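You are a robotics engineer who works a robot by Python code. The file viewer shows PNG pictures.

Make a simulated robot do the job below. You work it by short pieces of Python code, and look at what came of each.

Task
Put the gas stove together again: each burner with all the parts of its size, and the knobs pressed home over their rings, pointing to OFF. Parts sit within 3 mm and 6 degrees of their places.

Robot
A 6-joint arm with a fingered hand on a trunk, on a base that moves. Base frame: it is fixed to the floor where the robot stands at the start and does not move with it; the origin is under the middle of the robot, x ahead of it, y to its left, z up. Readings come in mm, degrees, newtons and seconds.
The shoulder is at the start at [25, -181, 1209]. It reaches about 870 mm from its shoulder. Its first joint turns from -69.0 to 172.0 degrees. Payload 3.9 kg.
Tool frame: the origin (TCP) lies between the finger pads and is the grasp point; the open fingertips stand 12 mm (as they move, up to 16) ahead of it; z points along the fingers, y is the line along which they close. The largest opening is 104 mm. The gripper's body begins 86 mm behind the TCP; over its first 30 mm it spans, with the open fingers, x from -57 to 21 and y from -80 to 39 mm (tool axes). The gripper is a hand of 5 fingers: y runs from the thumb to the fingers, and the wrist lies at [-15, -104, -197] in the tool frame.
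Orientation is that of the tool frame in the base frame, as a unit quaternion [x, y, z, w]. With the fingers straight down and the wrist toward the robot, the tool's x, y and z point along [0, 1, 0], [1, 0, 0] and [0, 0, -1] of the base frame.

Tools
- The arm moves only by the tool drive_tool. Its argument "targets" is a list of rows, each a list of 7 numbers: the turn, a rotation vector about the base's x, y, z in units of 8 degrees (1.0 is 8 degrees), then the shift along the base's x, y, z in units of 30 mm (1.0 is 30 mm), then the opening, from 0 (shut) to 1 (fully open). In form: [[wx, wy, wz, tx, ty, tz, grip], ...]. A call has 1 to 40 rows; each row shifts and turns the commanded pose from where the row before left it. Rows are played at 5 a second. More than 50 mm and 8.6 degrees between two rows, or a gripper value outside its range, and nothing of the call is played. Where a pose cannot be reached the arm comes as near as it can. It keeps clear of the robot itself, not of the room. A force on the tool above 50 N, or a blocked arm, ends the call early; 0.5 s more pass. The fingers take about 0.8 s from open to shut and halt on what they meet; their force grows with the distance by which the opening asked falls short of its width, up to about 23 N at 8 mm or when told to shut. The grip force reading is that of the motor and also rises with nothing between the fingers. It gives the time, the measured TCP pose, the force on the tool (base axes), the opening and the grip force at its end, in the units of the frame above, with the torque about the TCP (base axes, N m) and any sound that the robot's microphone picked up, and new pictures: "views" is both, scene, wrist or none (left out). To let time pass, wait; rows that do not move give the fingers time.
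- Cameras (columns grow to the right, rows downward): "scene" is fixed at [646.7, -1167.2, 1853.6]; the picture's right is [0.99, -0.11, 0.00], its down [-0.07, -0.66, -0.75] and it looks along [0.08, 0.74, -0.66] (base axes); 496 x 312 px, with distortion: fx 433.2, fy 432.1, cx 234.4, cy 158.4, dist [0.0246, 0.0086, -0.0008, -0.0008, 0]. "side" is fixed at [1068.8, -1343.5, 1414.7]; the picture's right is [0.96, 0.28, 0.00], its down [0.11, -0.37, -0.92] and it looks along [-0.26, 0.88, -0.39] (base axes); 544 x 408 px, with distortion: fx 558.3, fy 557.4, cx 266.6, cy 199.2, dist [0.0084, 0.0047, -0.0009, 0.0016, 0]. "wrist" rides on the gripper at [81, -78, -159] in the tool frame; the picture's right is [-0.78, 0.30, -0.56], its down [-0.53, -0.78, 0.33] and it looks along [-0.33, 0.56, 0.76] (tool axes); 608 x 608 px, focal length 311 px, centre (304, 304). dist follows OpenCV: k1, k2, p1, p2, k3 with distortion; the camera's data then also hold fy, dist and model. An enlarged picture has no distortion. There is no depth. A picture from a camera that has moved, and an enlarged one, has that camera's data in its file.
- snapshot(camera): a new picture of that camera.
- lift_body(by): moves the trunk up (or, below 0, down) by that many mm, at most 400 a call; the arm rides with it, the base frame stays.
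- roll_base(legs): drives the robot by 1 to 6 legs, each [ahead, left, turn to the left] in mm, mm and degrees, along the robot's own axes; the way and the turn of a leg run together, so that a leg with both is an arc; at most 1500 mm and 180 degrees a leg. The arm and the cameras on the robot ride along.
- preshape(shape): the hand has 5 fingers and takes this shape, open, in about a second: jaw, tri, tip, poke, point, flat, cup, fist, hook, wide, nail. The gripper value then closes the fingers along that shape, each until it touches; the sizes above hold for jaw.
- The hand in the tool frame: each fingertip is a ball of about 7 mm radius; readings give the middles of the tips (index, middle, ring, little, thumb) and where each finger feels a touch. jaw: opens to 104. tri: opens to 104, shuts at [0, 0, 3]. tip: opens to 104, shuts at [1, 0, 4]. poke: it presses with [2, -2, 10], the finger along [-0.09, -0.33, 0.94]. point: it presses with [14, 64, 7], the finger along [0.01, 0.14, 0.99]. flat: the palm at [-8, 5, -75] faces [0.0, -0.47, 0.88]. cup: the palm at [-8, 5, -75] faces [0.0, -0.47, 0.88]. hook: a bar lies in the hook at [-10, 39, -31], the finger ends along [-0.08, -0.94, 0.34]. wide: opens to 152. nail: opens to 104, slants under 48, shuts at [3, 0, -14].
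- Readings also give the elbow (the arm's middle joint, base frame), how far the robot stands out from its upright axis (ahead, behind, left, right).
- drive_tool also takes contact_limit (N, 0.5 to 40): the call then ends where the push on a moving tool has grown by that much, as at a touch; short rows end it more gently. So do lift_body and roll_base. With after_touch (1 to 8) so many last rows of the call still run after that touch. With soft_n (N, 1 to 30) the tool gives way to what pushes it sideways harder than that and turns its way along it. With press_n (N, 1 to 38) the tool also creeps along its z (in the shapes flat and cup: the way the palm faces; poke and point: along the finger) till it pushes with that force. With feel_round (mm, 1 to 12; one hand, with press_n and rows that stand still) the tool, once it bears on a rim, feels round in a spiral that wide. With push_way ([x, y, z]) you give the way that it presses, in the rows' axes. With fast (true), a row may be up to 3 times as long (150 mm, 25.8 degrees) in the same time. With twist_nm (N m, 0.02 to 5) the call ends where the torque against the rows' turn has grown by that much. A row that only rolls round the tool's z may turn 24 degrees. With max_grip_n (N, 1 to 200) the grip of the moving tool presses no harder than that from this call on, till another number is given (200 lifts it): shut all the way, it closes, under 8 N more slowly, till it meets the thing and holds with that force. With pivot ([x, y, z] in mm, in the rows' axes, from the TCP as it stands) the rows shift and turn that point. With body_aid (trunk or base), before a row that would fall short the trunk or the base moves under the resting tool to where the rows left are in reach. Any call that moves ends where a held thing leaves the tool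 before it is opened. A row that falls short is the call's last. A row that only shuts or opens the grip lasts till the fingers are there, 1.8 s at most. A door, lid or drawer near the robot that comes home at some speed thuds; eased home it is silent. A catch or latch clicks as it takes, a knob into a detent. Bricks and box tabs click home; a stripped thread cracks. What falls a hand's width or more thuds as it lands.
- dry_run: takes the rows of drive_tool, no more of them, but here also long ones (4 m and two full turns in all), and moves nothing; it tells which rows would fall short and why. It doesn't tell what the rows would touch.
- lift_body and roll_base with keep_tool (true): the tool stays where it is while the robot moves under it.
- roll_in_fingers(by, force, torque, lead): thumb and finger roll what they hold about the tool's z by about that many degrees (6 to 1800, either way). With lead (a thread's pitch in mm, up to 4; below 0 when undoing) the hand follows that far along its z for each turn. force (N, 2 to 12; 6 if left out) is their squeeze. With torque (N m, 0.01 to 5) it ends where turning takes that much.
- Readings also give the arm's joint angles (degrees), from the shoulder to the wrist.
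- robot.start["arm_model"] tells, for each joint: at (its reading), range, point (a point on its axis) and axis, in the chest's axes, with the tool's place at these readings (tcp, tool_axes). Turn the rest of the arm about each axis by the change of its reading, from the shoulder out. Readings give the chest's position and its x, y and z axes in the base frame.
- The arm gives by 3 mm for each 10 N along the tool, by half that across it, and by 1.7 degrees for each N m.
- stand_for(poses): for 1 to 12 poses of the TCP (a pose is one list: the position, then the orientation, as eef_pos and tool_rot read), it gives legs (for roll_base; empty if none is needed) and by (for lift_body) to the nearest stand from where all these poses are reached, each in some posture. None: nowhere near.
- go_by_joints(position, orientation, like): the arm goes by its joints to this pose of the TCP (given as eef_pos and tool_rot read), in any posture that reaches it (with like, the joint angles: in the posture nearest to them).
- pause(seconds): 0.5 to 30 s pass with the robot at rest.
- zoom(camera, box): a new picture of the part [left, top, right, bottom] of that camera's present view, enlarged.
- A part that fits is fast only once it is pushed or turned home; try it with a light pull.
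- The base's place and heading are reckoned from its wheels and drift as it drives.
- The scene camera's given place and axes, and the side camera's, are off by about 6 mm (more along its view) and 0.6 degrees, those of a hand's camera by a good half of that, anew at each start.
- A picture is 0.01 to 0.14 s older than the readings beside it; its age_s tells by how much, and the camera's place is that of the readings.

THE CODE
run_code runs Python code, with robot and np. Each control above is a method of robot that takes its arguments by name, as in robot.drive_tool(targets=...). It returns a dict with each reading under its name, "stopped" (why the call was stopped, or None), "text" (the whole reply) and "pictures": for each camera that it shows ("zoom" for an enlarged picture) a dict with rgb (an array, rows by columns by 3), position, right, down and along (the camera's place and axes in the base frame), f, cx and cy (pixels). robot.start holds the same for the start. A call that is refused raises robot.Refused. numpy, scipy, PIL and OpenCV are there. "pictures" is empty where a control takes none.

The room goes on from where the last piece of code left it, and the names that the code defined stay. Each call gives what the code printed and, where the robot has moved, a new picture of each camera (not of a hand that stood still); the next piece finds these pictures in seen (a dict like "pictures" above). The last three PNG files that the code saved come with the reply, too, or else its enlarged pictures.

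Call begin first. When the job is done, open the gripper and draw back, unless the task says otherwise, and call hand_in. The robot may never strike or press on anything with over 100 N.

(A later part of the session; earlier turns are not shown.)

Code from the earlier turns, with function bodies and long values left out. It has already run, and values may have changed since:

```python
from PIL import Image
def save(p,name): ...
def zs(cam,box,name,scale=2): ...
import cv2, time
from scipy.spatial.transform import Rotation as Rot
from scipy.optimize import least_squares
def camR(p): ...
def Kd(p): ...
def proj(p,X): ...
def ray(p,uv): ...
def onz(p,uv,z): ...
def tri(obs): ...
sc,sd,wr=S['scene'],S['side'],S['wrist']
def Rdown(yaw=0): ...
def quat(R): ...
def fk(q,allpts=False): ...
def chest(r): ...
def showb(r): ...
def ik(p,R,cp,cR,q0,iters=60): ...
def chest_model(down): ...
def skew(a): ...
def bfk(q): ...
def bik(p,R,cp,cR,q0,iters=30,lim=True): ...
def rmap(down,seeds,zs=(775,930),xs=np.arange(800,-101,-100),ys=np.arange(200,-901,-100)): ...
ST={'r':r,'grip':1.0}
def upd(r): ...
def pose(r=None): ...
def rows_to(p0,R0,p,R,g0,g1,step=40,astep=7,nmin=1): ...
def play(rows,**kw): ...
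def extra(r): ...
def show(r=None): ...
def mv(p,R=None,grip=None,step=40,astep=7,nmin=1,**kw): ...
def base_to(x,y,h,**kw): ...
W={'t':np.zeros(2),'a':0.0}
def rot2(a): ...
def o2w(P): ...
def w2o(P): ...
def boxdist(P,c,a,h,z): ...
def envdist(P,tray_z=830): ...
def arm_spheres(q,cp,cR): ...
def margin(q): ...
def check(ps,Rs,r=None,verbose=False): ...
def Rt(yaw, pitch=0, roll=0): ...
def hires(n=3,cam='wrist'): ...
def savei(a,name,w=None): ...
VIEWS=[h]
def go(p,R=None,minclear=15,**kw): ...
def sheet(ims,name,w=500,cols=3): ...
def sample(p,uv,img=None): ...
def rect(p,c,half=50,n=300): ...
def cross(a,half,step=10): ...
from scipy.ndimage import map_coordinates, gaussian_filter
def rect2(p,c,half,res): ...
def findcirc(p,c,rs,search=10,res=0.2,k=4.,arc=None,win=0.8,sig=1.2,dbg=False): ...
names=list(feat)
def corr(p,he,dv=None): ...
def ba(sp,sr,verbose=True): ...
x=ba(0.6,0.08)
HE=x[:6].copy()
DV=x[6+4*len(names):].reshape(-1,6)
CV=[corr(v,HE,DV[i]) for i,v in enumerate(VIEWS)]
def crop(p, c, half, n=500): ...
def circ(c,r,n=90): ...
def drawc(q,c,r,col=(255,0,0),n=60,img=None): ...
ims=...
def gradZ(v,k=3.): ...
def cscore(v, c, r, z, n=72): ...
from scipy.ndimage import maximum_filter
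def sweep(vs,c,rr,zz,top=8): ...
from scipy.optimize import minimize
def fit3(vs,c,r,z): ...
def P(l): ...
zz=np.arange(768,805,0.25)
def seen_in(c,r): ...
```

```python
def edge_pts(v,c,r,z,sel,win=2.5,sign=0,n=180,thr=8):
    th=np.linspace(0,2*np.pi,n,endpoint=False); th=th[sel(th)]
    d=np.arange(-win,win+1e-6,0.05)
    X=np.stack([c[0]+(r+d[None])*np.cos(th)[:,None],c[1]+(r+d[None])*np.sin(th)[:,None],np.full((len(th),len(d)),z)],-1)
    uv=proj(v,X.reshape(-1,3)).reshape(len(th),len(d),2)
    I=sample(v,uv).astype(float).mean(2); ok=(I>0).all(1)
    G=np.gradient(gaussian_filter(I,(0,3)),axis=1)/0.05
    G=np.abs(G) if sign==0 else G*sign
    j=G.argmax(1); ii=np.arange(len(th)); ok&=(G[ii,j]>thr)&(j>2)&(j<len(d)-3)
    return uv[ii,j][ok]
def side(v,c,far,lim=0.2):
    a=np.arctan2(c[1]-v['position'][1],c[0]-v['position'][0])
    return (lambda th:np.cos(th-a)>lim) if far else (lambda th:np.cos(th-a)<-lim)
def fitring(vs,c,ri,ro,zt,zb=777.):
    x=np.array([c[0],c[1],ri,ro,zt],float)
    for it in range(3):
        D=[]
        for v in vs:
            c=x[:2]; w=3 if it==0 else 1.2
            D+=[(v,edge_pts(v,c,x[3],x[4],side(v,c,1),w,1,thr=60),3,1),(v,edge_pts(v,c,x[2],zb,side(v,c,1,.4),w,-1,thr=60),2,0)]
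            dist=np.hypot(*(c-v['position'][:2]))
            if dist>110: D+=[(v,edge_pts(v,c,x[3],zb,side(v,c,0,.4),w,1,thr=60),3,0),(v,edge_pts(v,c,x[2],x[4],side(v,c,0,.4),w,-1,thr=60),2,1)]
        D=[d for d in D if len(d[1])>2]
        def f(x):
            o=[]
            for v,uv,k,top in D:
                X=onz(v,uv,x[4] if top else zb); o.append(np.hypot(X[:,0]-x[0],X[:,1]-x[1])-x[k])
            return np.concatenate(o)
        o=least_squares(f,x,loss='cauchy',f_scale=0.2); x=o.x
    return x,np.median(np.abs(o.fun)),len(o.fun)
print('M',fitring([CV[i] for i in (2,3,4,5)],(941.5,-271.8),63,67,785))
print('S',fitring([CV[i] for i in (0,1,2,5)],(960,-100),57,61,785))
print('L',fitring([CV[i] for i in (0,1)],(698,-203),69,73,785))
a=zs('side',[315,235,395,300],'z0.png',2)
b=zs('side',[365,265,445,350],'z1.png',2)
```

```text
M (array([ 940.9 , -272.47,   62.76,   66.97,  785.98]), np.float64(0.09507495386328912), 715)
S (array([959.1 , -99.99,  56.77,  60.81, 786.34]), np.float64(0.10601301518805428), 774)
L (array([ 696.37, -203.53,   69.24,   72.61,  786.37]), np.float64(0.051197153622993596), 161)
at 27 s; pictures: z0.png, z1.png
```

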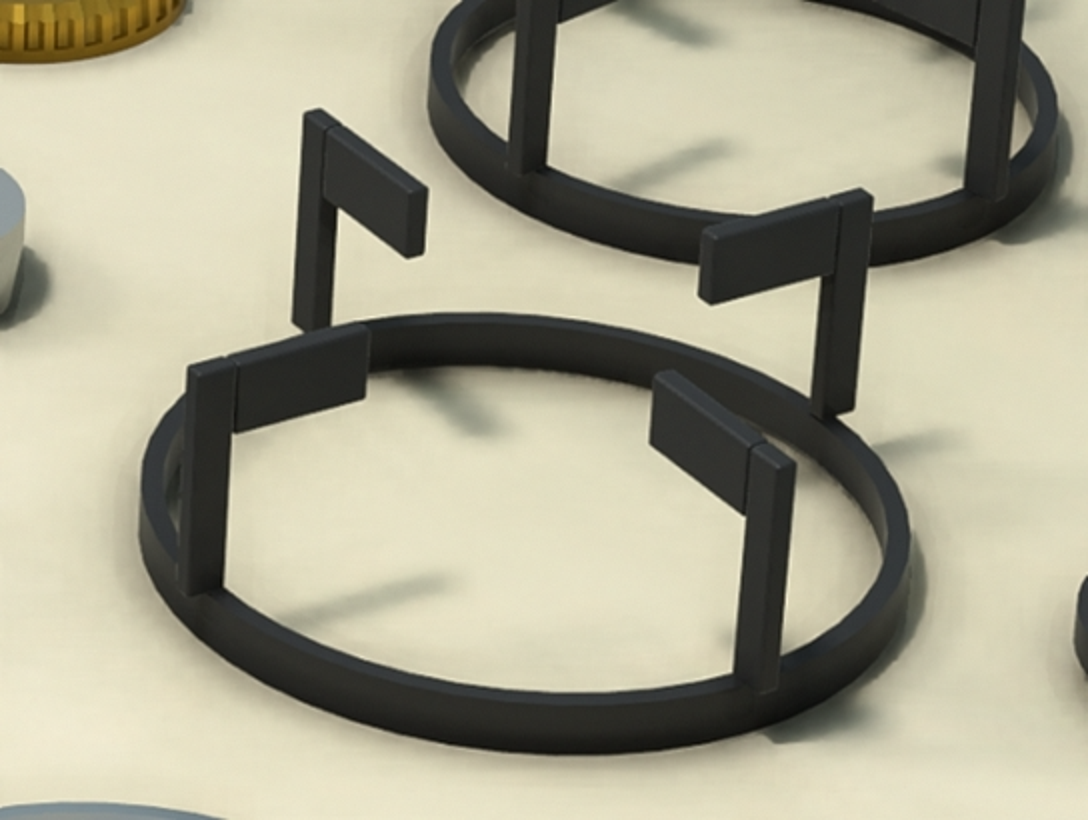

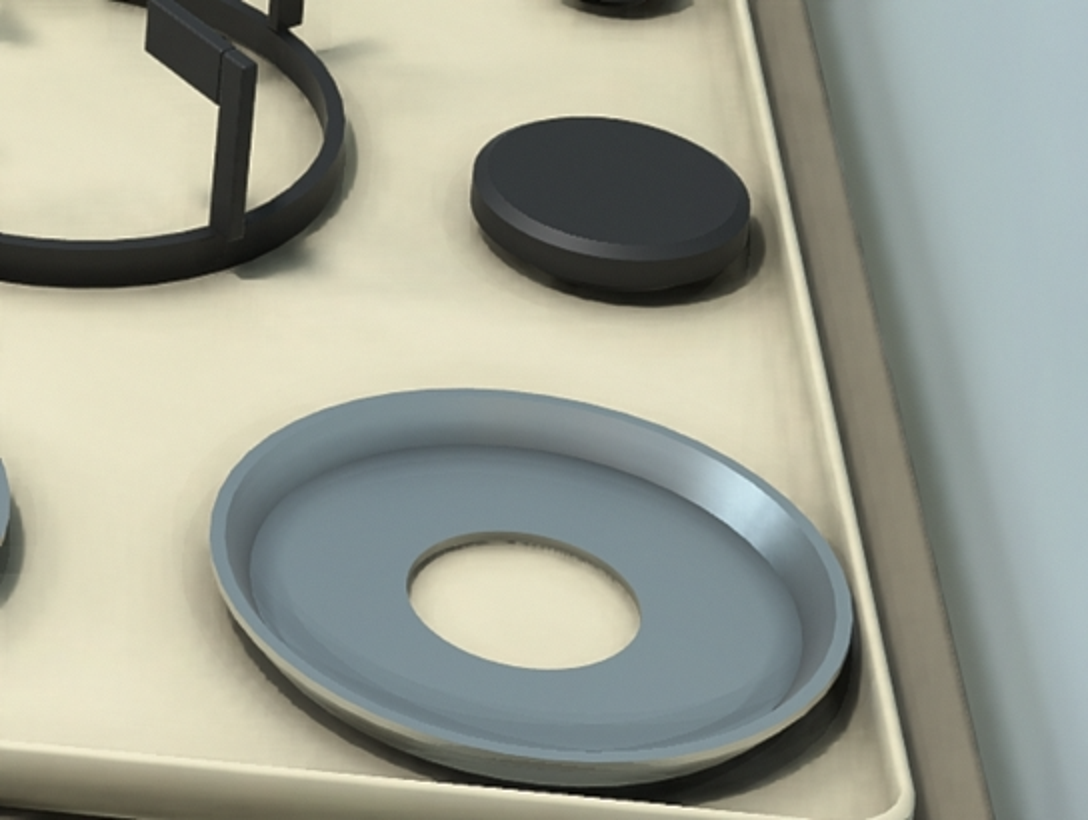

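```python
CMD={'p':None,'R':None}
def goto(p,R=None,tol=0.8,atol=0.35,n=2,check_=True,**kw):
    R=pose()[1] if R is None else R
    r=go(p,R,**kw) if check_ else mv(p,R,**kw)
    for i in range(n):
        if r['stopped']: break
        p0,R0=pose(); e=np.linalg.norm(p0-p); a=np.degrees(Rot.from_matrix(R@R0.T).magnitude())
        if e<tol and a<atol: break
        r=mv(p,R)
    return r
def setgrip(g,**kw):
    return play([[0,0,0,0,0,0,g]],**kw)
goto((780,-230,920),Rt(16)); show()
TIPS={}; ims=[]
for shape,gs in [('wide',[1,0.9,0.8,0.7,0.5]),('tri',[1,0.75,0.6,0.45,0.3,0.15,0.05]),('nail',[0.6,0.5,0.45,0.4,0.3]),('tip',[0.8,0.6,0.45,0.3,0.1])]:
    r=upd(robot.preshape(shape=shape)); ST['grip']=1
    for k,g in enumerate(gs):
        r=setgrip(g); TIPS[shape,g]=(r['finger_gap'],r['fingertips'])
        print(shape,g,r['finger_gap'],r['fingertips'])
        if (shape,g) in [('wide',1),('wide',0.8),('tri',0.75),('tri',0.3),('nail',0.5),('nail',0.4),('tip',0.6),('tip',0.3)]:
            u=proj(sd,np.array(r['eef_pos'])+[0,0,50])[0]
            ims.append(robot.zoom(camera='side',box=[u[0]-64,u[1]-48,u[0]+64,u[1]+48])['pictures']['zoom']['rgb'][:408,:544])
savei(np.vstack([np.hstack(ims[i:i+3]+[np.zeros_like(ims[0])]*(3-len(ims[i:i+3]))) for i in (0,3,6)]),'z0.png')
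```

```text
t 29.2 pos [780.1, -229.3, 921.5] yaw 16.1 tilt 0.2 F [0.1, -0.2, 0.0] M [-0.02, -0.01, 0.02] gap 103.8 gf 0.0 stop None ["joints allow a turn about the tool's z of: [60.0, -90.0]"]
wide 1 152.3 [[6.7, 81.3, -15.2], [-11.2, 83.4, -12.5], [-27.6, 83.4, -17.4], [-45.7, 78.0, -38.4], [1.0, -83.5, -14.4]]
wide 0.9 135.8 [[6.2, 69.7, -4.9], [-10.6, 73.3, -5.3], [-27.8, 76.0, -11.6], [-44.4, 71.3, -31.1], [-0.5, -70.8, -3.8]]
wide 0.8 121.5 [[6.2, 68.5, -2.6], [-11.1, 67.6, -1.1], [-26.3, 69.8, -5.2], [-43.5, 65.9, -24.8], [0.7, -67.1, -3.1]]
wide 0.7 98.8 [[6.7, 58.1, 2.8], [-10.7, 58.8, 4.5], [-27.4, 60.4, -0.2], [-42.5, 57.7, -20.1], [-0.6, -56.5, 1.6]]
wide 0.5 74.2 [[5.8, 45.3, 3.8], [-10.8, 46.0, 4.0], [-27.0, 45.5, -0.4], [-41.7, 42.6, -13.4], [0.2, -44.4, 2.7]]
tri 1 97.6 [[7.6, 57.9, 3.3], [-8.7, 59.1, 3.9], [-25.1, -7.3, -55.3], [-35.8, -8.5, -61.6], [0.0, -60.2, 1.4]]
tri 0.75 78.7 [[7.9, 45.7, 3.7], [-8.8, 45.7, 4.3], [-25.1, -7.3, -55.3], [-35.8, -8.5, -61.6], [0.1, -46.6, 3.1]]
tri 0.6 64.0 [[7.8, 37.6, 4.0], [-9.0, 38.5, 3.6], [-25.1, -7.3, -55.3], [-36.2, -8.3, -61.4], [-0.3, -38.8, 3.0]]
tri 0.45 45.7 [[7.9, 30.1, 4.2], [-9.3, 30.0, 4.5], [-25.1, -7.3, -55.3], [-36.9, -7.4, -62.6], [0.4, -30.9, 2.4]]
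tri 0.3 30.7 [[8.9, 21.5, 3.9], [-8.7, 23.8, 4.3], [-25.3, -7.3, -56.1], [-36.9, -7.4, -62.6], [-0.4, -23.0, 2.8]]
tri 0.15 14.7 [[7.7, 10.9, 3.7], [-9.2, 11.7, 2.7], [-25.0, -6.8, -56.6], [-36.1, -7.1, -63.4], [-0.2, -9.1, 0.9]]
tri 0.05 6.2 [[8.4, 6.4, 2.9], [-8.3, 7.3, 2.2], [-25.0, -6.8, -56.6], [-36.1, -7.1, -63.4], [0.5, -5.4, 0.5]]
nail 0.6 63.2 [[0.1, 35.4, -3.3], [-9.5, -4.2, -48.4], [-25.3, -7.4, -57.3], [-37.3, -7.7, -63.3], [-0.3, -36.3, -2.8]]
nail 0.5 42.7 [[1.2, 25.2, -12.3], [-8.5, -3.7, -50.4], [-25.1, -7.2, -57.9], [-35.3, -7.6, -63.7], [0.6, -27.1, -11.2]]
nail 0.45 48.2 [[1.3, 30.2, -13.9], [-9.3, -4.0, -47.1], [-24.2, -6.2, -56.0], [-36.0, -7.3, -62.1], [1.1, -31.2, -13.1]]
nail 0.4 41.9 [[1.6, 27.6, -13.8], [-9.2, -3.4, -47.2], [-24.2, -6.2, -56.0], [-36.0, -7.3, -62.1], [1.1, -28.8, -13.9]]
nail 0.3 31.4 [[1.9, 22.3, -14.0], [-9.5, -4.6, -47.0], [-25.3, -7.1, -54.9], [-36.0, -7.3, -62.1], [1.7, -22.9, -14.5]]
tip 0.8 56.1 [[0.2, 32.8, 4.1], [-9.5, -4.6, -47.0], [-25.3, -7.1, -54.9], [-36.2, -7.9, -62.1], [0.1, -35.2, 4.3]]
tip 0.6 62.9 [[-0.3, 37.8, 4.5], [-9.5, -4.6, -47.0], [-25.3, -7.1, -54.9], [-36.2, -7.9, -62.1], [-0.2, -40.2, 3.1]]
tip 0.45 47.4 [[-0.1, 29.6, 4.2], [-9.5, -4.6, -47.0], [-25.3, -7.1, -54.9], [-36.2, -7.9, -62.1], [0.0, -31.6, 2.9]]
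tip 0.3 29.2 [[-0.5, 22.3, 4.1], [-9.5, -4.6, -47.0], [-25.3, -7.1, -54.9], [-36.7, -7.5, -61.3], [0.4, -23.4, 3.4]]
tip 0.1 9.1 [[0.5, 12.0, 4.2], [-9.5, -4.6, -47.0], [-25.3, -7.1, -54.9], [-36.7, -7.5, -61.3], [0.8, -13.3, 3.0]]
at 60 s; pictures: scene, wrist, side, z0.png
```

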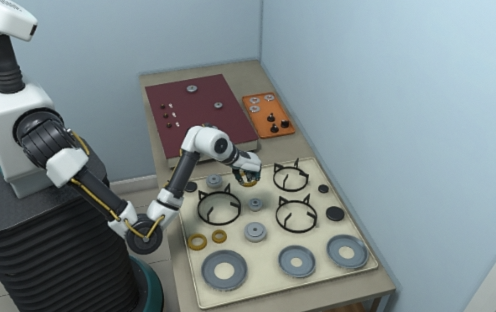

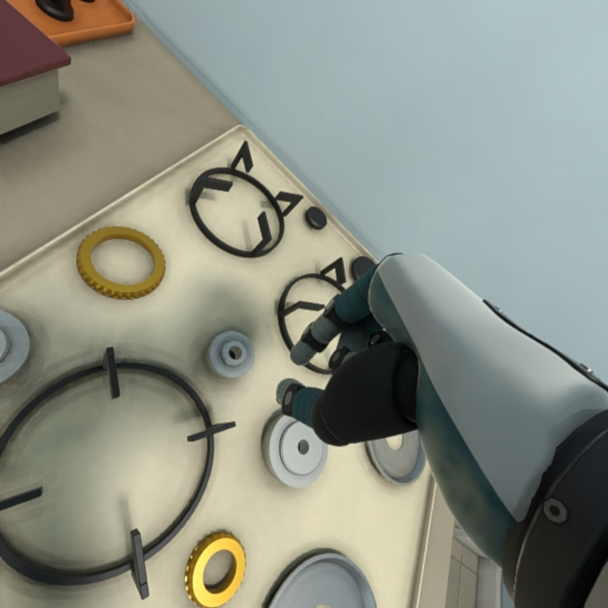

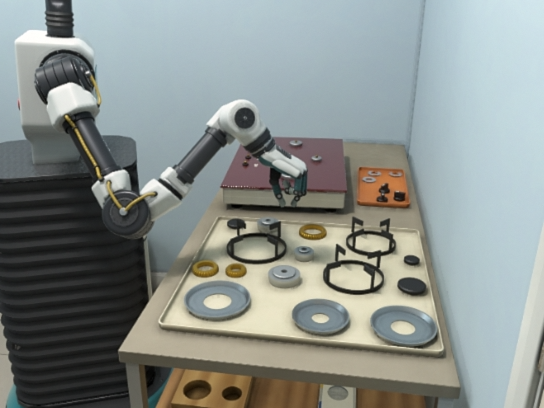

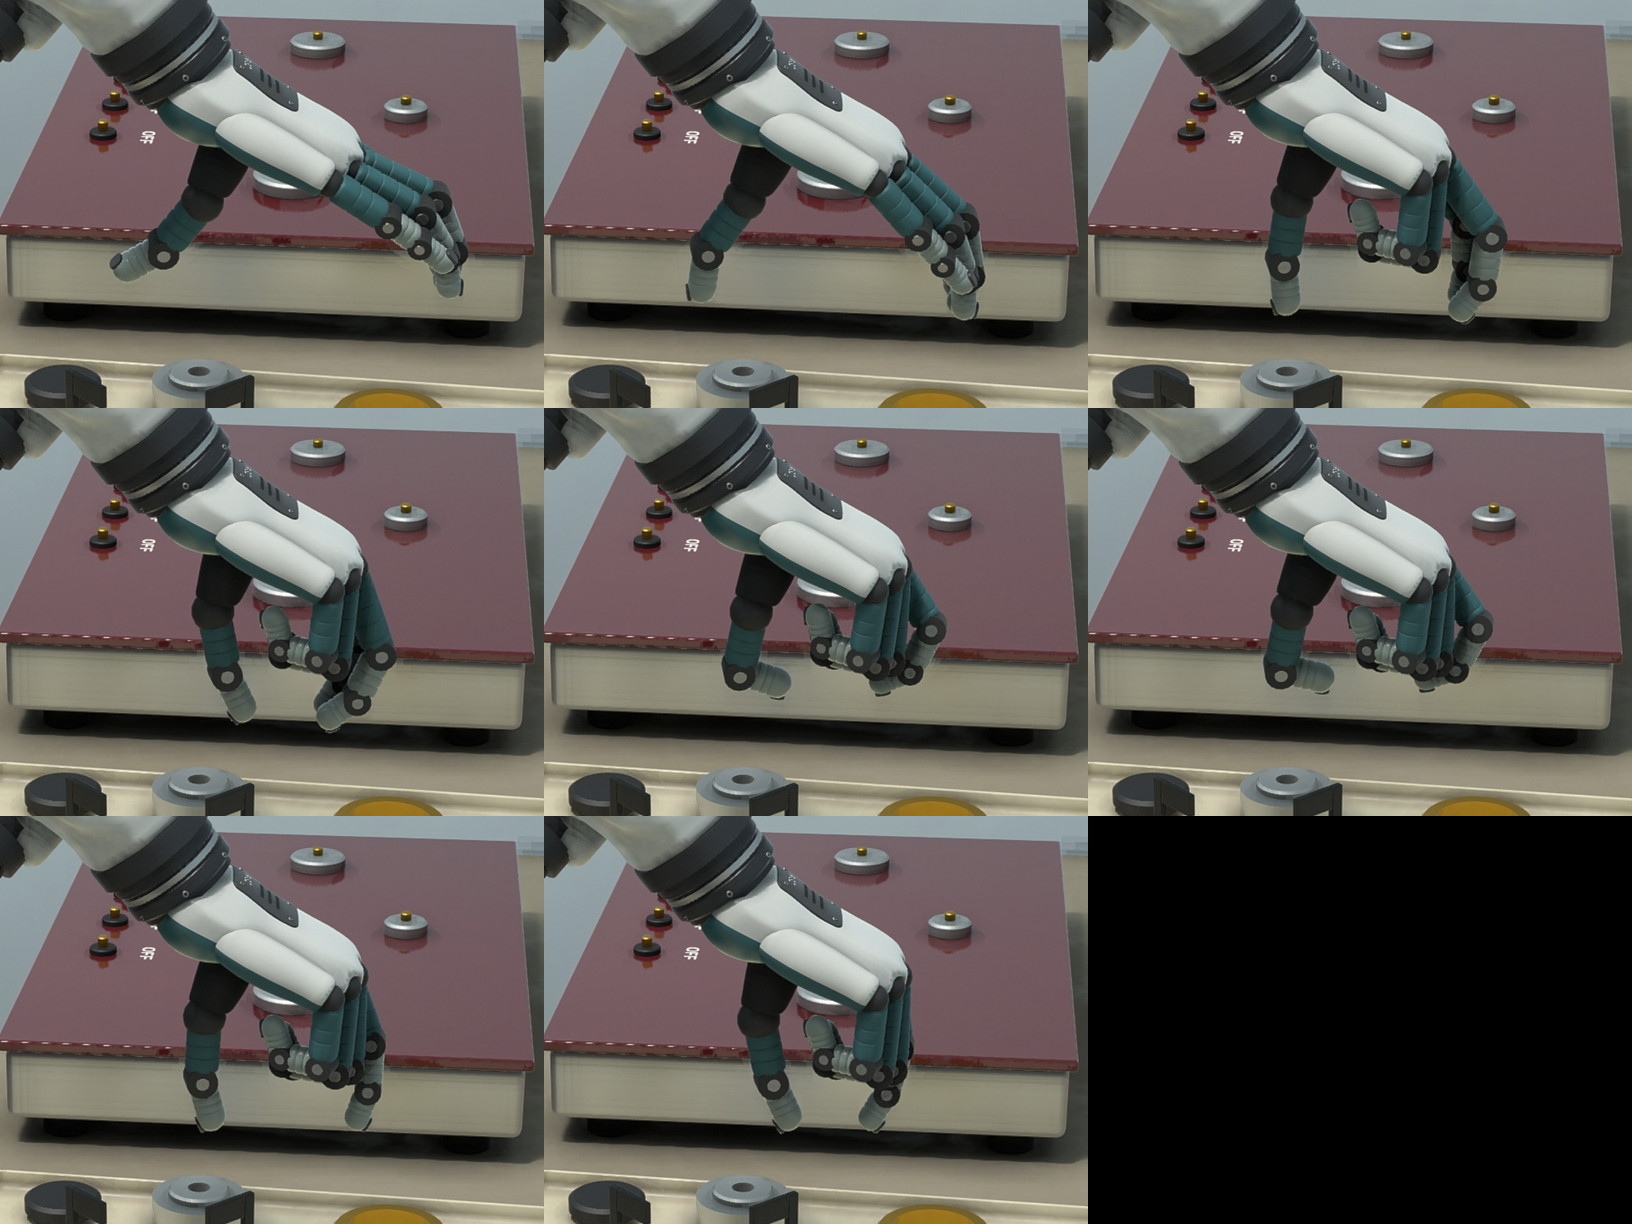

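```python
def ortho(v,c,half,n,step=50):
    a=rect(v,c,half,n).copy()
    for k in range(int((c[0]-half)//step+1)*step,int(c[0]+half),step):
        x=int((k-c[0]+half)/2/half*n); cv2.line(a,(x,0),(x,n),(0,255,0),1); cv2.putText(a,str(k),(x+2,12),0,0.45,(255,255,255),1)
    for k in range(int((c[1]-half)//step+1)*step,int(c[1]+half),step):
        y=int((c[1]+half-k)/2/half*n); cv2.line(a,(0,y),(n,y),(0,255,0),1); cv2.putText(a,str(k),(2,y-2),0,0.45,(255,255,255),1)
    return a
savei(np.hstack([ortho(CV[7],(660,260,850.5),300,800),ortho(CV[6],(940,290,777),200,800)]),'z0.png')
```

```text
at 60 s; pictures: z0.png
```

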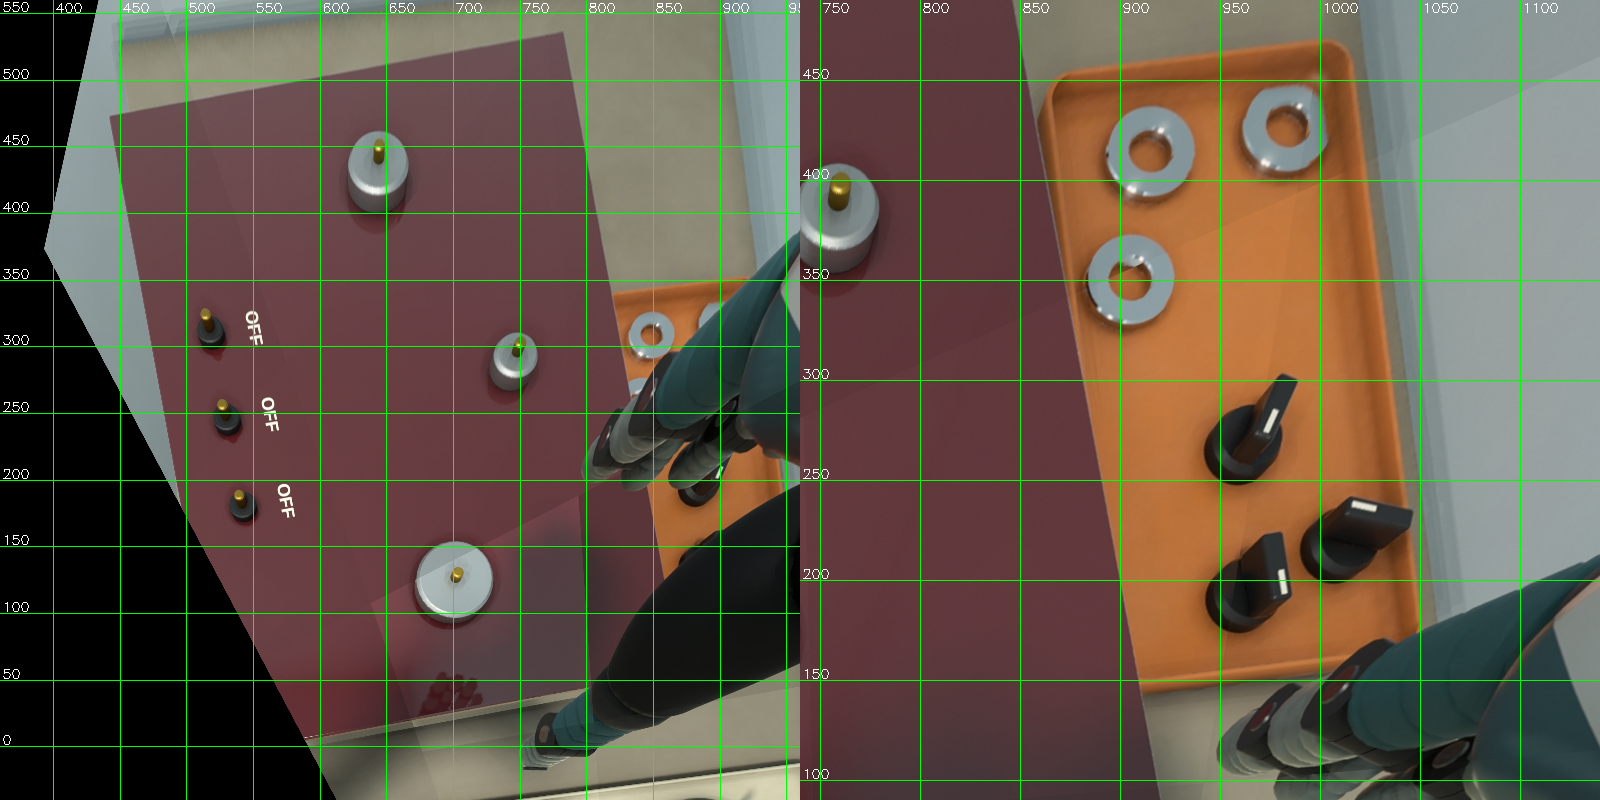

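```python
r=upd(robot.preshape(shape='tri')); ST['grip']=1
r=base_to(150,-480,30); show(); showb(r)
a=zs('side',[40,150,280,330],'z0.png',1)
```

```text
t 64.2 pos [777.2, -565.2, 921.9] yaw 16.0 tilt 0.1 F [0.4, -0.2, 0.3] M [0.01, -0.02, 0.04] gap 97.4 gf 0.0 stop None []
J [23.9, 34.6, 0.0, 117.4, 24.8, -97.7, 25.0] elbow [464.9, -731.8, 925.0] trunk [-279.0, 178.0] base [155.8, -482.5, 29.9] out [573.0, 317.0, 285.0, 446.0] chest [152.4, -490.6, 1173.9] [[0.8663, 0.4922, -0.0852], [-0.4937, 0.8696, 0.0035], [0.0758, 0.0391, 0.9964]]
at 65 s; pictures: scene, wrist, side, z0.png
```

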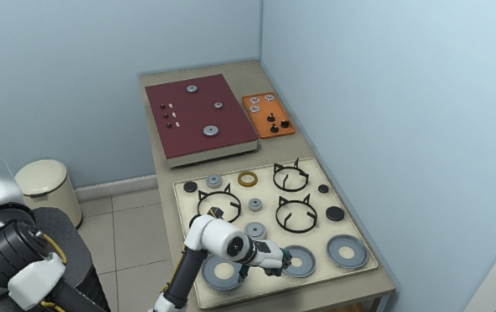

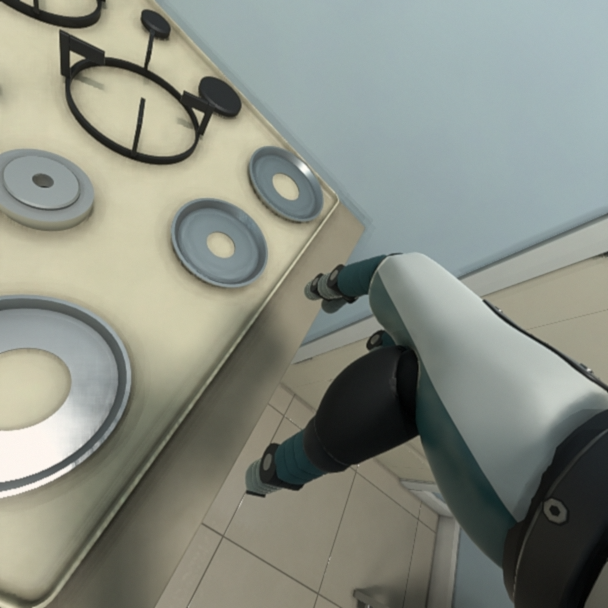

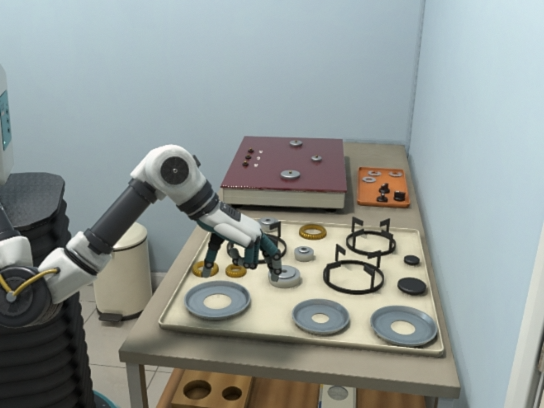

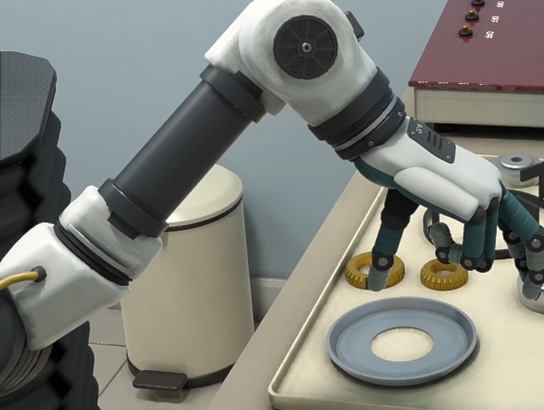

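```python
print('bin',tri([(sc,(39,177)),(sd,(119,236))]), onz(sd,[(96,312),(151,300),(110,322)],0))
SZ={'S':0,'M':6,'L':12}
# landmarks in the world frame: name -> (x,y,z,r)
LM={'bodyM':(690.1,-82.2,800.3,7.0),'bodyL':(796.7,-324.5,800.3,7.0),'bodyS':(815.4,-211.65,800.3,7.0),
    'bowlS':(901.2,-444.1,779.2,16.8),'bowlM':(1058.2,-429.6,779.2,22.8),'capL':(1066.7,-281.8,788.3,29.85),'capS':(1060.4,-166.8,788.3,17.85),
    'crownL':(809.5,-80.4,788.1,25.8),'crownS':(684.3,-321.3,788.1,13.8),'hubL':(698.7,120.0,858.3,27.9)}
def shot(c=None,half=40,box=None):
    """calibrated enlarged wrist picture round point c (odometry frame)"""
    if box is None:
        v=ST.get('w')
        u=proj(v,np.vstack([circ(np.array(c,float),half,16)])); lo,hi=u.min(0),u.max(0); m=(lo+hi)/2; s=min(608,max(101.4,(hi-lo).max()))
        l=np.clip(m-s/2,0,608-s); box=[l[0],l[1],l[0]+s,l[1]+s]
    return corr(robot.zoom(camera='wrist',box=[float(b) for b in box])['pictures']['zoom'],HE)
def snap():
    r=robot.snapshot(camera='wrist'); ST['w']=corr(r['pictures']['wrist'],HE); return ST['w']
def inview(c,r,m=3):
    v=ST['w']; X=circ(np.array(c,float),r,12); u=proj(v,X)
    return (((u>m)&(u<608-m)).all(1)&((X-v['position'])@v['along']>0)).mean()
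def meas(c,r,search=12,dbg=False,**kw):
    v=shot(c,r+search+2); o=findcirc(v,c,[r],search,dbg=dbg,**kw)
    if o: o['v']=v
    return o
def reloc(names=None,search=20,verbose=True,minfrac=0.55):
    snap(); A=[];B=[];N=[]
    for n in (names or LM):
        L=LM[n]; c=w2o(L[:3])
        if inview(c,L[3])<0.9: continue
        o=meas(c,L[3],search,res=0.25)
        if o and o['frac']>minfrac and abs(o['r']-L[3])<0.3+0.01*L[3]: A.append(o['c'][:2]);B.append(L[:2]);N.append(n)
    A=np.array(A);B=np.array(B)
    if len(A)==0: print('reloc: nothing'); return
    if len(A)>=2 and np.ptp(A,axis=0).max()>100:
        a=A-A.mean(0); b=B-B.mean(0); W['a']=np.degrees(np.arctan2((a[:,0]*b[:,1]-a[:,1]*b[:,0]).sum(),(a*b).sum()))
    W['t']=B.mean(0)-rot2(W['a'])@A.mean(0)
    if verbose: print('reloc',N,'t',W['t'],'a %.2f'%W['a'],'res',np.linalg.norm(A@rot2(W['a']).T+W['t']-B,axis=1))
goto((740,-470,930),Rt(20,5)); show()
reloc()
for n_,c,r_ in [('bowlL',(690,-450,779.2),28.8),('crownM',(615,-335,788.1),19.8)]:
    o=meas(w2o(c),r_,18); print(n_,o and (o2w(o['c']),o['r'],o['frac']))
Image.new('RGB',(8,8)).save('n.png')
```

```text
bin (array([-149.66,  511.39,  338.49]), [11.8, 11.8]) [[-240.05  424.35    0.  ]
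 [ -52.53  579.29    0.  ]
 [-141.42  376.14    0.  ]]
t 68.5 pos [739.9, -469.8, 929.3] yaw 20.1 tilt 5.0 F [0.1, 0.4, -0.4] M [0.02, 0.01, -0.01] gap 97.4 gf 0.1 stop None ["joints allow a turn about the tool's z of: [80.0, -90.0]"]
reloc ['bodyL', 'bodyS', 'bowlS', 'bowlM', 'capL', 'capS'] t [-1.48  7.6 ] a 0.18 res [0.58 0.69 0.89 0.76 0.53 1.09]
bowlL (array([ 687.96, -444.64,  779.2 ]), np.float64(28.5826518398894), np.float64(1.0))
crownM (array([ 629.28, -340.99,  788.1 ]), np.float64(22.0032104427735), np.float64(0.09444444444444444))
at 72 s; pictures: scene, wrist, side, n.png
```

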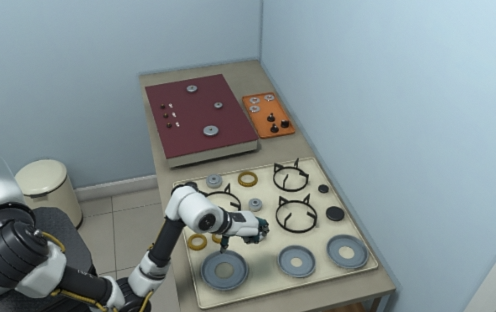

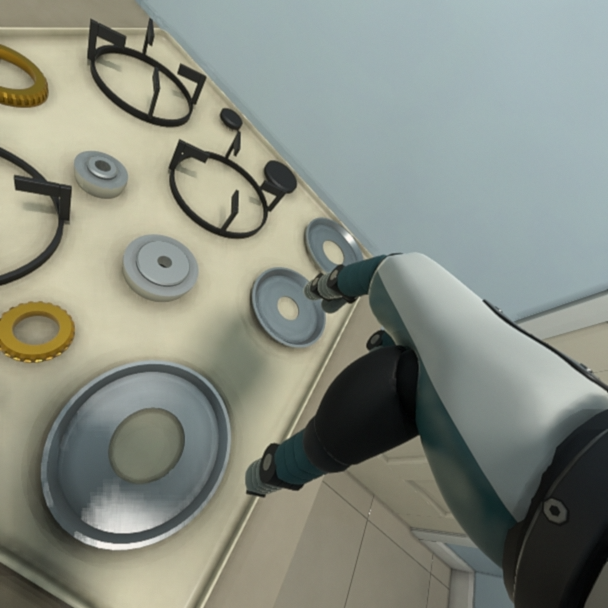

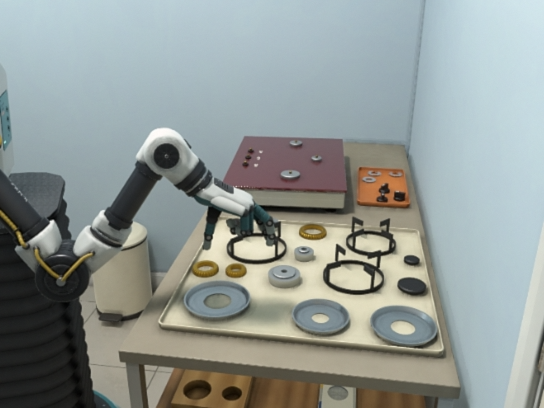

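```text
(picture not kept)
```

```python
LM['bowlL']=(688.0,-444.6,779.2,28.75)
def hold(n=3,g=None,**kw):
    return play([[0,0,0,0,0,0,ST['grip'] if g is None else g]]*n,**kw)
def tips(r=None):
    r=r or ST['r']; p,R=pose(r); return np.array(r['fingertips'])@R.T+p
def down(dz,lim=2.0,step=2.0,**kw):
    n=int(np.ceil(abs(dz)/step)); return play([[0,0,0,0,0,-dz/n/30,ST['grip']]]*n,contact_limit=lim,**kw)
setgrip(0.25); hold(4); print(ST['r']['fingertips'])
c=w2o((792,-425,0))
goto((c[0],c[1],860),Rt(10)); goto((c[0],c[1],800),Rt(10)); show()
r=down(20,lim=2,step=1.5); show(); print(tips(), r['text'])
r=hold(3); show()
```

```text
[[9.2, 20.2, 4.0], [-9.7, 19.8, 4.5], [-25.3, -7.1, -54.9], [-35.9, -7.7, -62.6], [0.5, -21.2, 3.1]]
t 82.5 pos [792.2, -433.5, 800.5] yaw 9.8 tilt 0.0 F [-0.4, 0.0, 0.8] M [0.03, 0.02, 0.0] gap 26.9 gf 0.1 stop None ["joints allow a turn about the tool's z of: [120.0, -130.0]"]
t 85.5 pos [793.6, -433.9, 786.2] yaw 9.8 tilt 0.0 F [1.0, 0.5, 0.0] M [-0.01, 0.0, -0.05] gap 27.1 gf 0.1 stop stopped in row 13: the force on the tool changed by as much as was asked; the commanded pose now lies on the row's line, as far along as the tool got ["joints allow a turn about the tool's z of: [110.0, -120.0]", "stopped in row 13: the force on the tool changed by as much as was asked; the commanded pose now lies on the row's line, as far along as the tool got"]
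[[ 811.94 -421.39  782.2 ]
 [ 814.76 -440.08  781.7 ]
 [ 790.92 -460.04  841.1 ]
 [ 792.13 -470.59  848.8 ]
 [ 772.63 -437.02  783.1 ]] time_s: 85.5
eef_pos: [793.6, -433.9, 786.2]
tool_rot: [0.644, 0.765, 0.0, 0.0]
wrist_force: [1.0, 0.5, 0.0]
moment: [-0.01, 0.0, -0.05]
finger_gap: 27.1
grasp_force: 0.1
shape: tri
fingertips: [[9.2, 20.2, 4.0], [-9.7, 19.8, 4.5], [-25.3, -7.1, -54.9], [-35.9, -7.7, -62.6], [0.5, -21.2, 3.1]]
joint angles: [27.9, 1.0, 0.0, 90.5, -11.1, -78.5, 18.4]
elbow: [413.5, -554.5, 879.8]
joints allow a turn about the tool's z of: [110.0, -120.0]
trunk travel left (down, up): [-279.0, 178.0]
robot x, y, heading: [155.7, -482.5, 29.9]
stands out: [634.0, 317.0, 285.0, 338.0]
chest position: [151.7, -487.6, 1174.4]
chest axes: [[0.8663, 0.4921, -0.0858], [-0.4937, 0.8696, 0.0022], [0.0757, 0.0405, 0.9963]]
stopped in row 13: the force on the tool changed by as much as was asked; the commanded pose now lies on the row's line, as far along as the tool got
t 86.2 pos [793.3, -433.8, 786.3] yaw 9.8 tilt 0.0 F [0.8, -0.4, 1.4] M [0.0, 0.03, 0.01] gap 27.1 gf 0.1 stop None ['mean force: [-0.2, -0.03, -0.1]', "joints allow a turn about the tool's z of: [110.0, -120.0]"]
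at 86 s; pictures: scene, wrist, side
```

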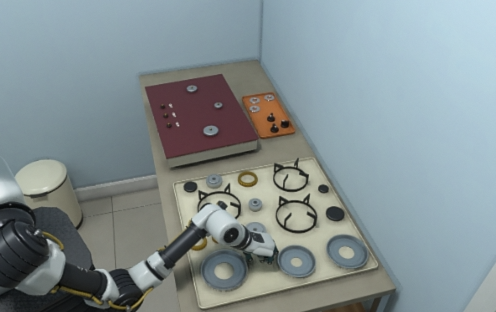

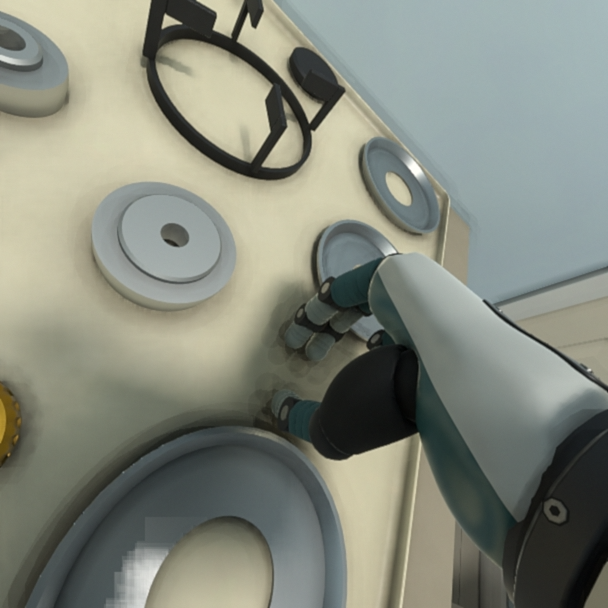

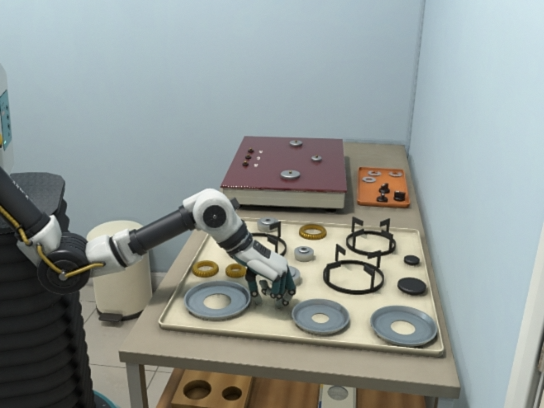

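```python
import re
def meanF(r=None):
    r=r or ST['r']
    return np.array(r['mean force']) if 'mean force' in r else np.array(r['wrist_force'])
for i in range(8):
    r=play([[0,0,0,0,0,-0.7/30,ST['grip']]]+[[0,0,0,0,0,0,ST['grip']]]*5)
    F=meanF(); print(r['eef_pos'],F,[k for k in r if 'touch' in k or 'feel' in k],tips()[[0,1,4],2])
    if F[2]>2.5: break
print(r['text'])
v=snap(); q=shot(box=[230,280,380,430])
a=cv2.resize(q['rgb'],None,fx=1.5,fy=1.5); 
for t in tips()[[0,1,4]]:
    u=proj(q,t)[0]*1.5; d=(t-q['position'])@q['along']; cv2.circle(a,(int(u[0]),int(u[1])),int(7*q['f']/d*1.5),(255,0,0),1)
savei(a,'z0.png')
```

```text
[791.3, -433.5, 786.6] [0.01 0.17 2.17] ['touch'] [782.6 782.1 783.5]
[793.1, -433.7, 786.7] [0.17 0.48 2.76] ['touch'] [782.7 782.2 785.1]
time_s: 89.5
eef_pos: [793.1, -433.7, 786.7]
tool_rot: [0.644, 0.765, 0.0, 0.0]
wrist_force: [-0.9, 0.3, 1.6]
mean force: [0.17, 0.48, 2.76]
moment: [0.05, -0.03, 0.0]
finger_gap: 29.1
grasp_force: 2.5
shape: tri
fingertips: [[9.2, 20.2, 4.0], [-9.7, 19.8, 4.5], [-25.3, -7.1, -54.9], [-35.9, -7.7, -62.6], [-1.6, -21.6, 1.6]]
touch: [[11.2, 20.0, 11.7], -, -, -, -]
joint angles: [27.9, 1.0, 0.0, 90.4, -11.1, -78.4, 18.5]
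elbow: [413.0, -554.3, 878.8]
joints allow a turn about the tool's z of: [110.0, -120.0]
trunk travel left (down, up): [-279.0, 178.0]
robot x, y, heading: [155.7, -482.5, 29.9]
stands out: [634.0, 317.0, 285.0, 338.0]
chest position: [151.3, -489.5, 1175.1]
chest axes: [[0.8663, 0.4921, -0.0856], [-0.4937, 0.8696, 0.002], [0.0754, 0.0406, 0.9963]]
at 90 s; pictures: scene, wrist, side, z0.png
```

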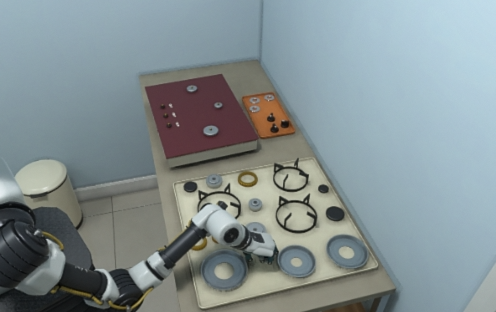

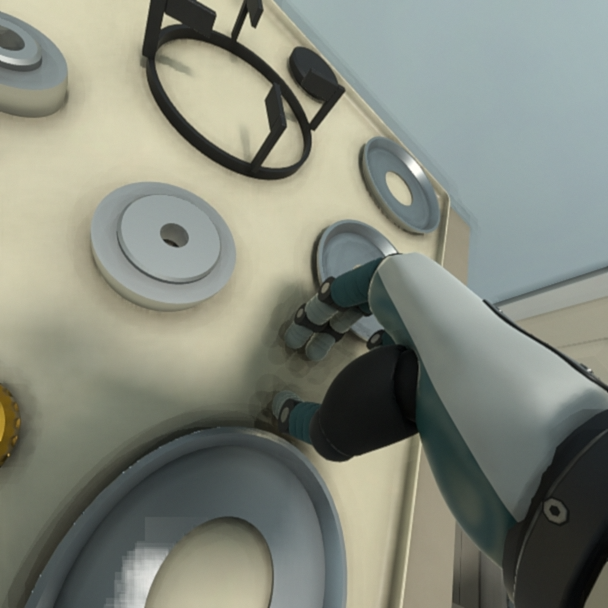

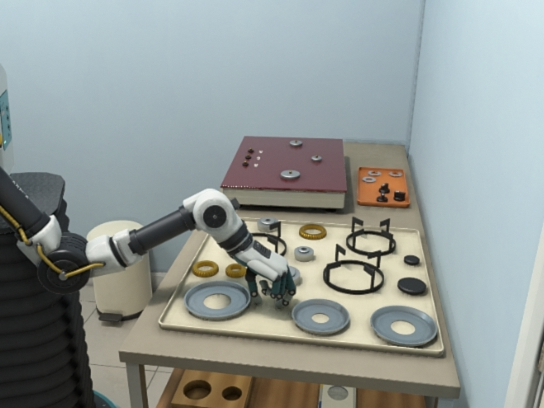

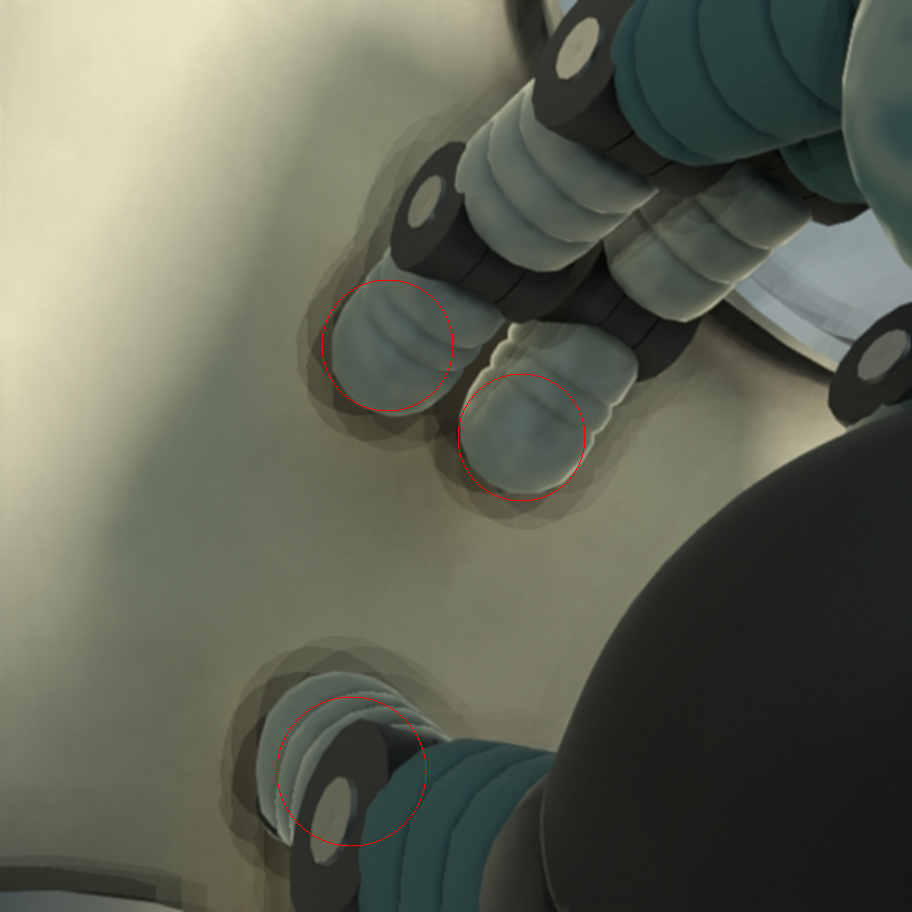

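```python
def rel(d,w=(0,0,0),step=30,astep=7,settle=0,**kw):
    d=np.array(d,float); w=np.array(w,float)
    n=max(1,int(np.ceil(np.linalg.norm(d)/step)),int(np.ceil(np.linalg.norm(w)/astep)))
    return play([list(w/n/8)+list(d/n/30)+[ST['grip']]]*n+[[0]*6+[ST['grip']]]*settle,**kw)
rel((0,0,15),step=8); rel((0,25,30))
cum=np.zeros(3); out=[]
for d in [(0,0,0),(1,0,0),(1,0,0),(-2,0,0),(0,1,0),(0,-1,0),(0,0,5),(0,0,-5),(-20,20,0),(20,-20,0),(0,0,30),(0,0,-30),(0.5,0,0),(-0.5,0,0)]:
    rel(d); cum+=d; v=snap(); p,R=pose()
    c=w2o(LM['bodyL'][:3]); c[2]=795.25
    o=meas(c,34.9,4,res=0.15)
    s=34.9/o['r']; vec=(o['c']-v['position'])*s   # depth from the radius
    out.append(np.r_[p-cum,vec+cum,o['r']]); 
out=np.array(out); print(np.c_[out[:,:6]-out[:,:6].mean(0),out[:,6]]); print(out.std(0))
Image.new('RGB',(8,8)).save('n.png')
```

```text
[[ 0.96  1.48 -0.41 -0.49 -1.16 -0.22 34.64]
 [ 0.46  0.08  0.49 -0.47 -0.7  -0.48 34.83]
 [-0.44  0.08  0.49  0.07 -0.59 -0.45 34.85]
 [ 0.06  0.98  0.89 -0.05 -0.73 -0.2  34.9 ]
 [ 0.16 -0.02  0.59 -0.13  0.28  0.2  34.91]
 [ 0.16  0.98  0.59 -0.13 -0.71  0.19 34.93]
 [-0.14 -0.62 -1.71 -0.16 -0.08  0.87 34.96]
 [-0.34 -0.42  0.89 -0.16  0.3  -0.36 34.88]
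 [-0.64  0.68 -0.81  1.07 -0.68  0.6  34.77]
 [ 0.86  1.08 -0.71 -1.38  0.03  1.61 34.9 ]
 [-0.34 -1.22 -0.11  0.97  1.07  1.05 34.8 ]
 [-0.54 -0.92 -0.21  0.63  0.91 -0.97 34.78]
 [-0.24 -0.22  0.99  0.21  0.83 -1.25 34.78]
 [ 0.06 -1.92 -0.91  0.02  1.24 -0.6  34.88]]
[0.47 0.94 0.8  0.6  0.76 0.78 0.08]
at 98 s; pictures: scene, wrist, side, n.png
```

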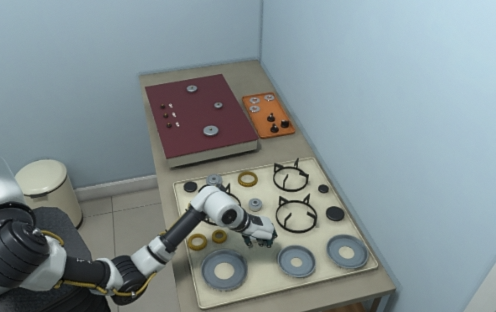

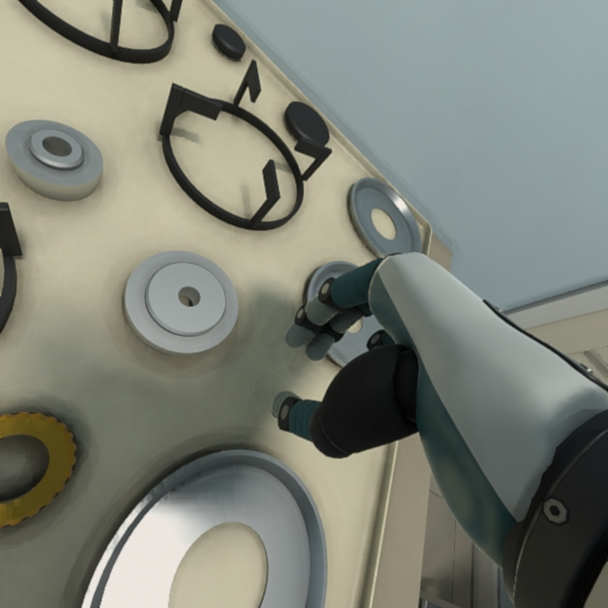

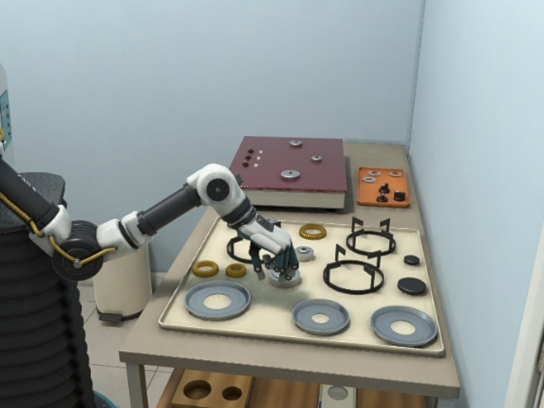

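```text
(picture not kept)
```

```python
c=w2o((901.2,-444.1,0))
goto((c[0]-60,c[1],880),Rt(10)); r=upd(robot.preshape(shape='wide')); ST['grip']=1
print(check([(c[0],c[1],860),(c[0],c[1],784)],[Rt(10)]*2,verbose=True) and '')
goto((c[0],c[1],860),Rt(10))
ims=[]
for g in [1,0.96,0.92,0.88,0.84,0.8,0.76,0.72]:
    setgrip(g); r=hold(5); print(g,r['finger_gap'],r['fingertips'])
    if g in (1,0.92,0.88,0.8):
        u=proj(sd,np.array(r['eef_pos'])+[0,0,30])[0]
        ims.append(robot.zoom(camera='side',box=[u[0]-64,u[1]-48,u[0]+64,u[1]+48])['pictures']['zoom']['rgb'][:408,:544])
setgrip(0.88); hold(4)
savei(np.vstack([np.hstack(ims[:2]),np.hstack(ims[2:])]),'z0.png')
```

```text
[ 901. -455.  860.] err 0.0 margin 33 clear 81 [ 48.  10.   0.  70.  -2. -77.  15.]
[ 901. -455.  784.] err 0.0 margin 32 clear 46 [ 44.   9.   0.  62.  -3. -66.  16.]

1 150.9 [[5.9, 81.7, -13.7], [-11.2, 82.6, -13.3], [-26.5, 83.6, -15.5], [-45.7, 78.8, -37.1], [0.3, -83.0, -14.8]]
0.96 145.8 [[6.4, 79.2, -11.2], [-11.2, 81.0, -10.2], [-26.4, 80.7, -14.9], [-45.4, 75.1, -34.9], [0.2, -79.0, -11.9]]
0.92 139.7 [[5.8, 76.3, -9.0], [-11.5, 77.4, -8.3], [-26.4, 77.6, -12.0], [-43.2, 73.0, -32.6], [0.1, -77.6, -8.9]]
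0.88 133.3 [[5.8, 73.7, -6.9], [-10.9, 74.4, -4.7], [-27.1, 73.2, -10.4], [-43.5, 69.3, -29.0], [0.5, -73.6, -6.7]]
0.84 127.6 [[5.3, 71.3, -4.5], [-11.8, 70.7, -2.4], [-26.5, 71.0, -7.3], [-42.9, 67.8, -28.0], [-0.1, -70.6, -4.9]]
0.8 121.1 [[5.8, 68.6, -2.1], [-10.3, 67.7, -2.2], [-27.0, 67.9, -4.9], [-42.3, 64.9, -25.1], [-0.2, -68.2, -2.7]]
0.76 114.6 [[5.5, 63.9, 0.2], [-11.2, 64.9, 1.3], [-26.8, 65.7, -3.0], [-42.4, 62.4, -22.3], [0.0, -65.1, -1.9]]
0.72 110.0 [[6.2, 61.1, 0.5], [-10.7, 61.7, 1.4], [-28.1, 61.8, -1.1], [-42.5, 60.0, -20.4], [0.5, -61.6, 0.0]]
at 123 s; pictures: scene, wrist, side, z0.png
```

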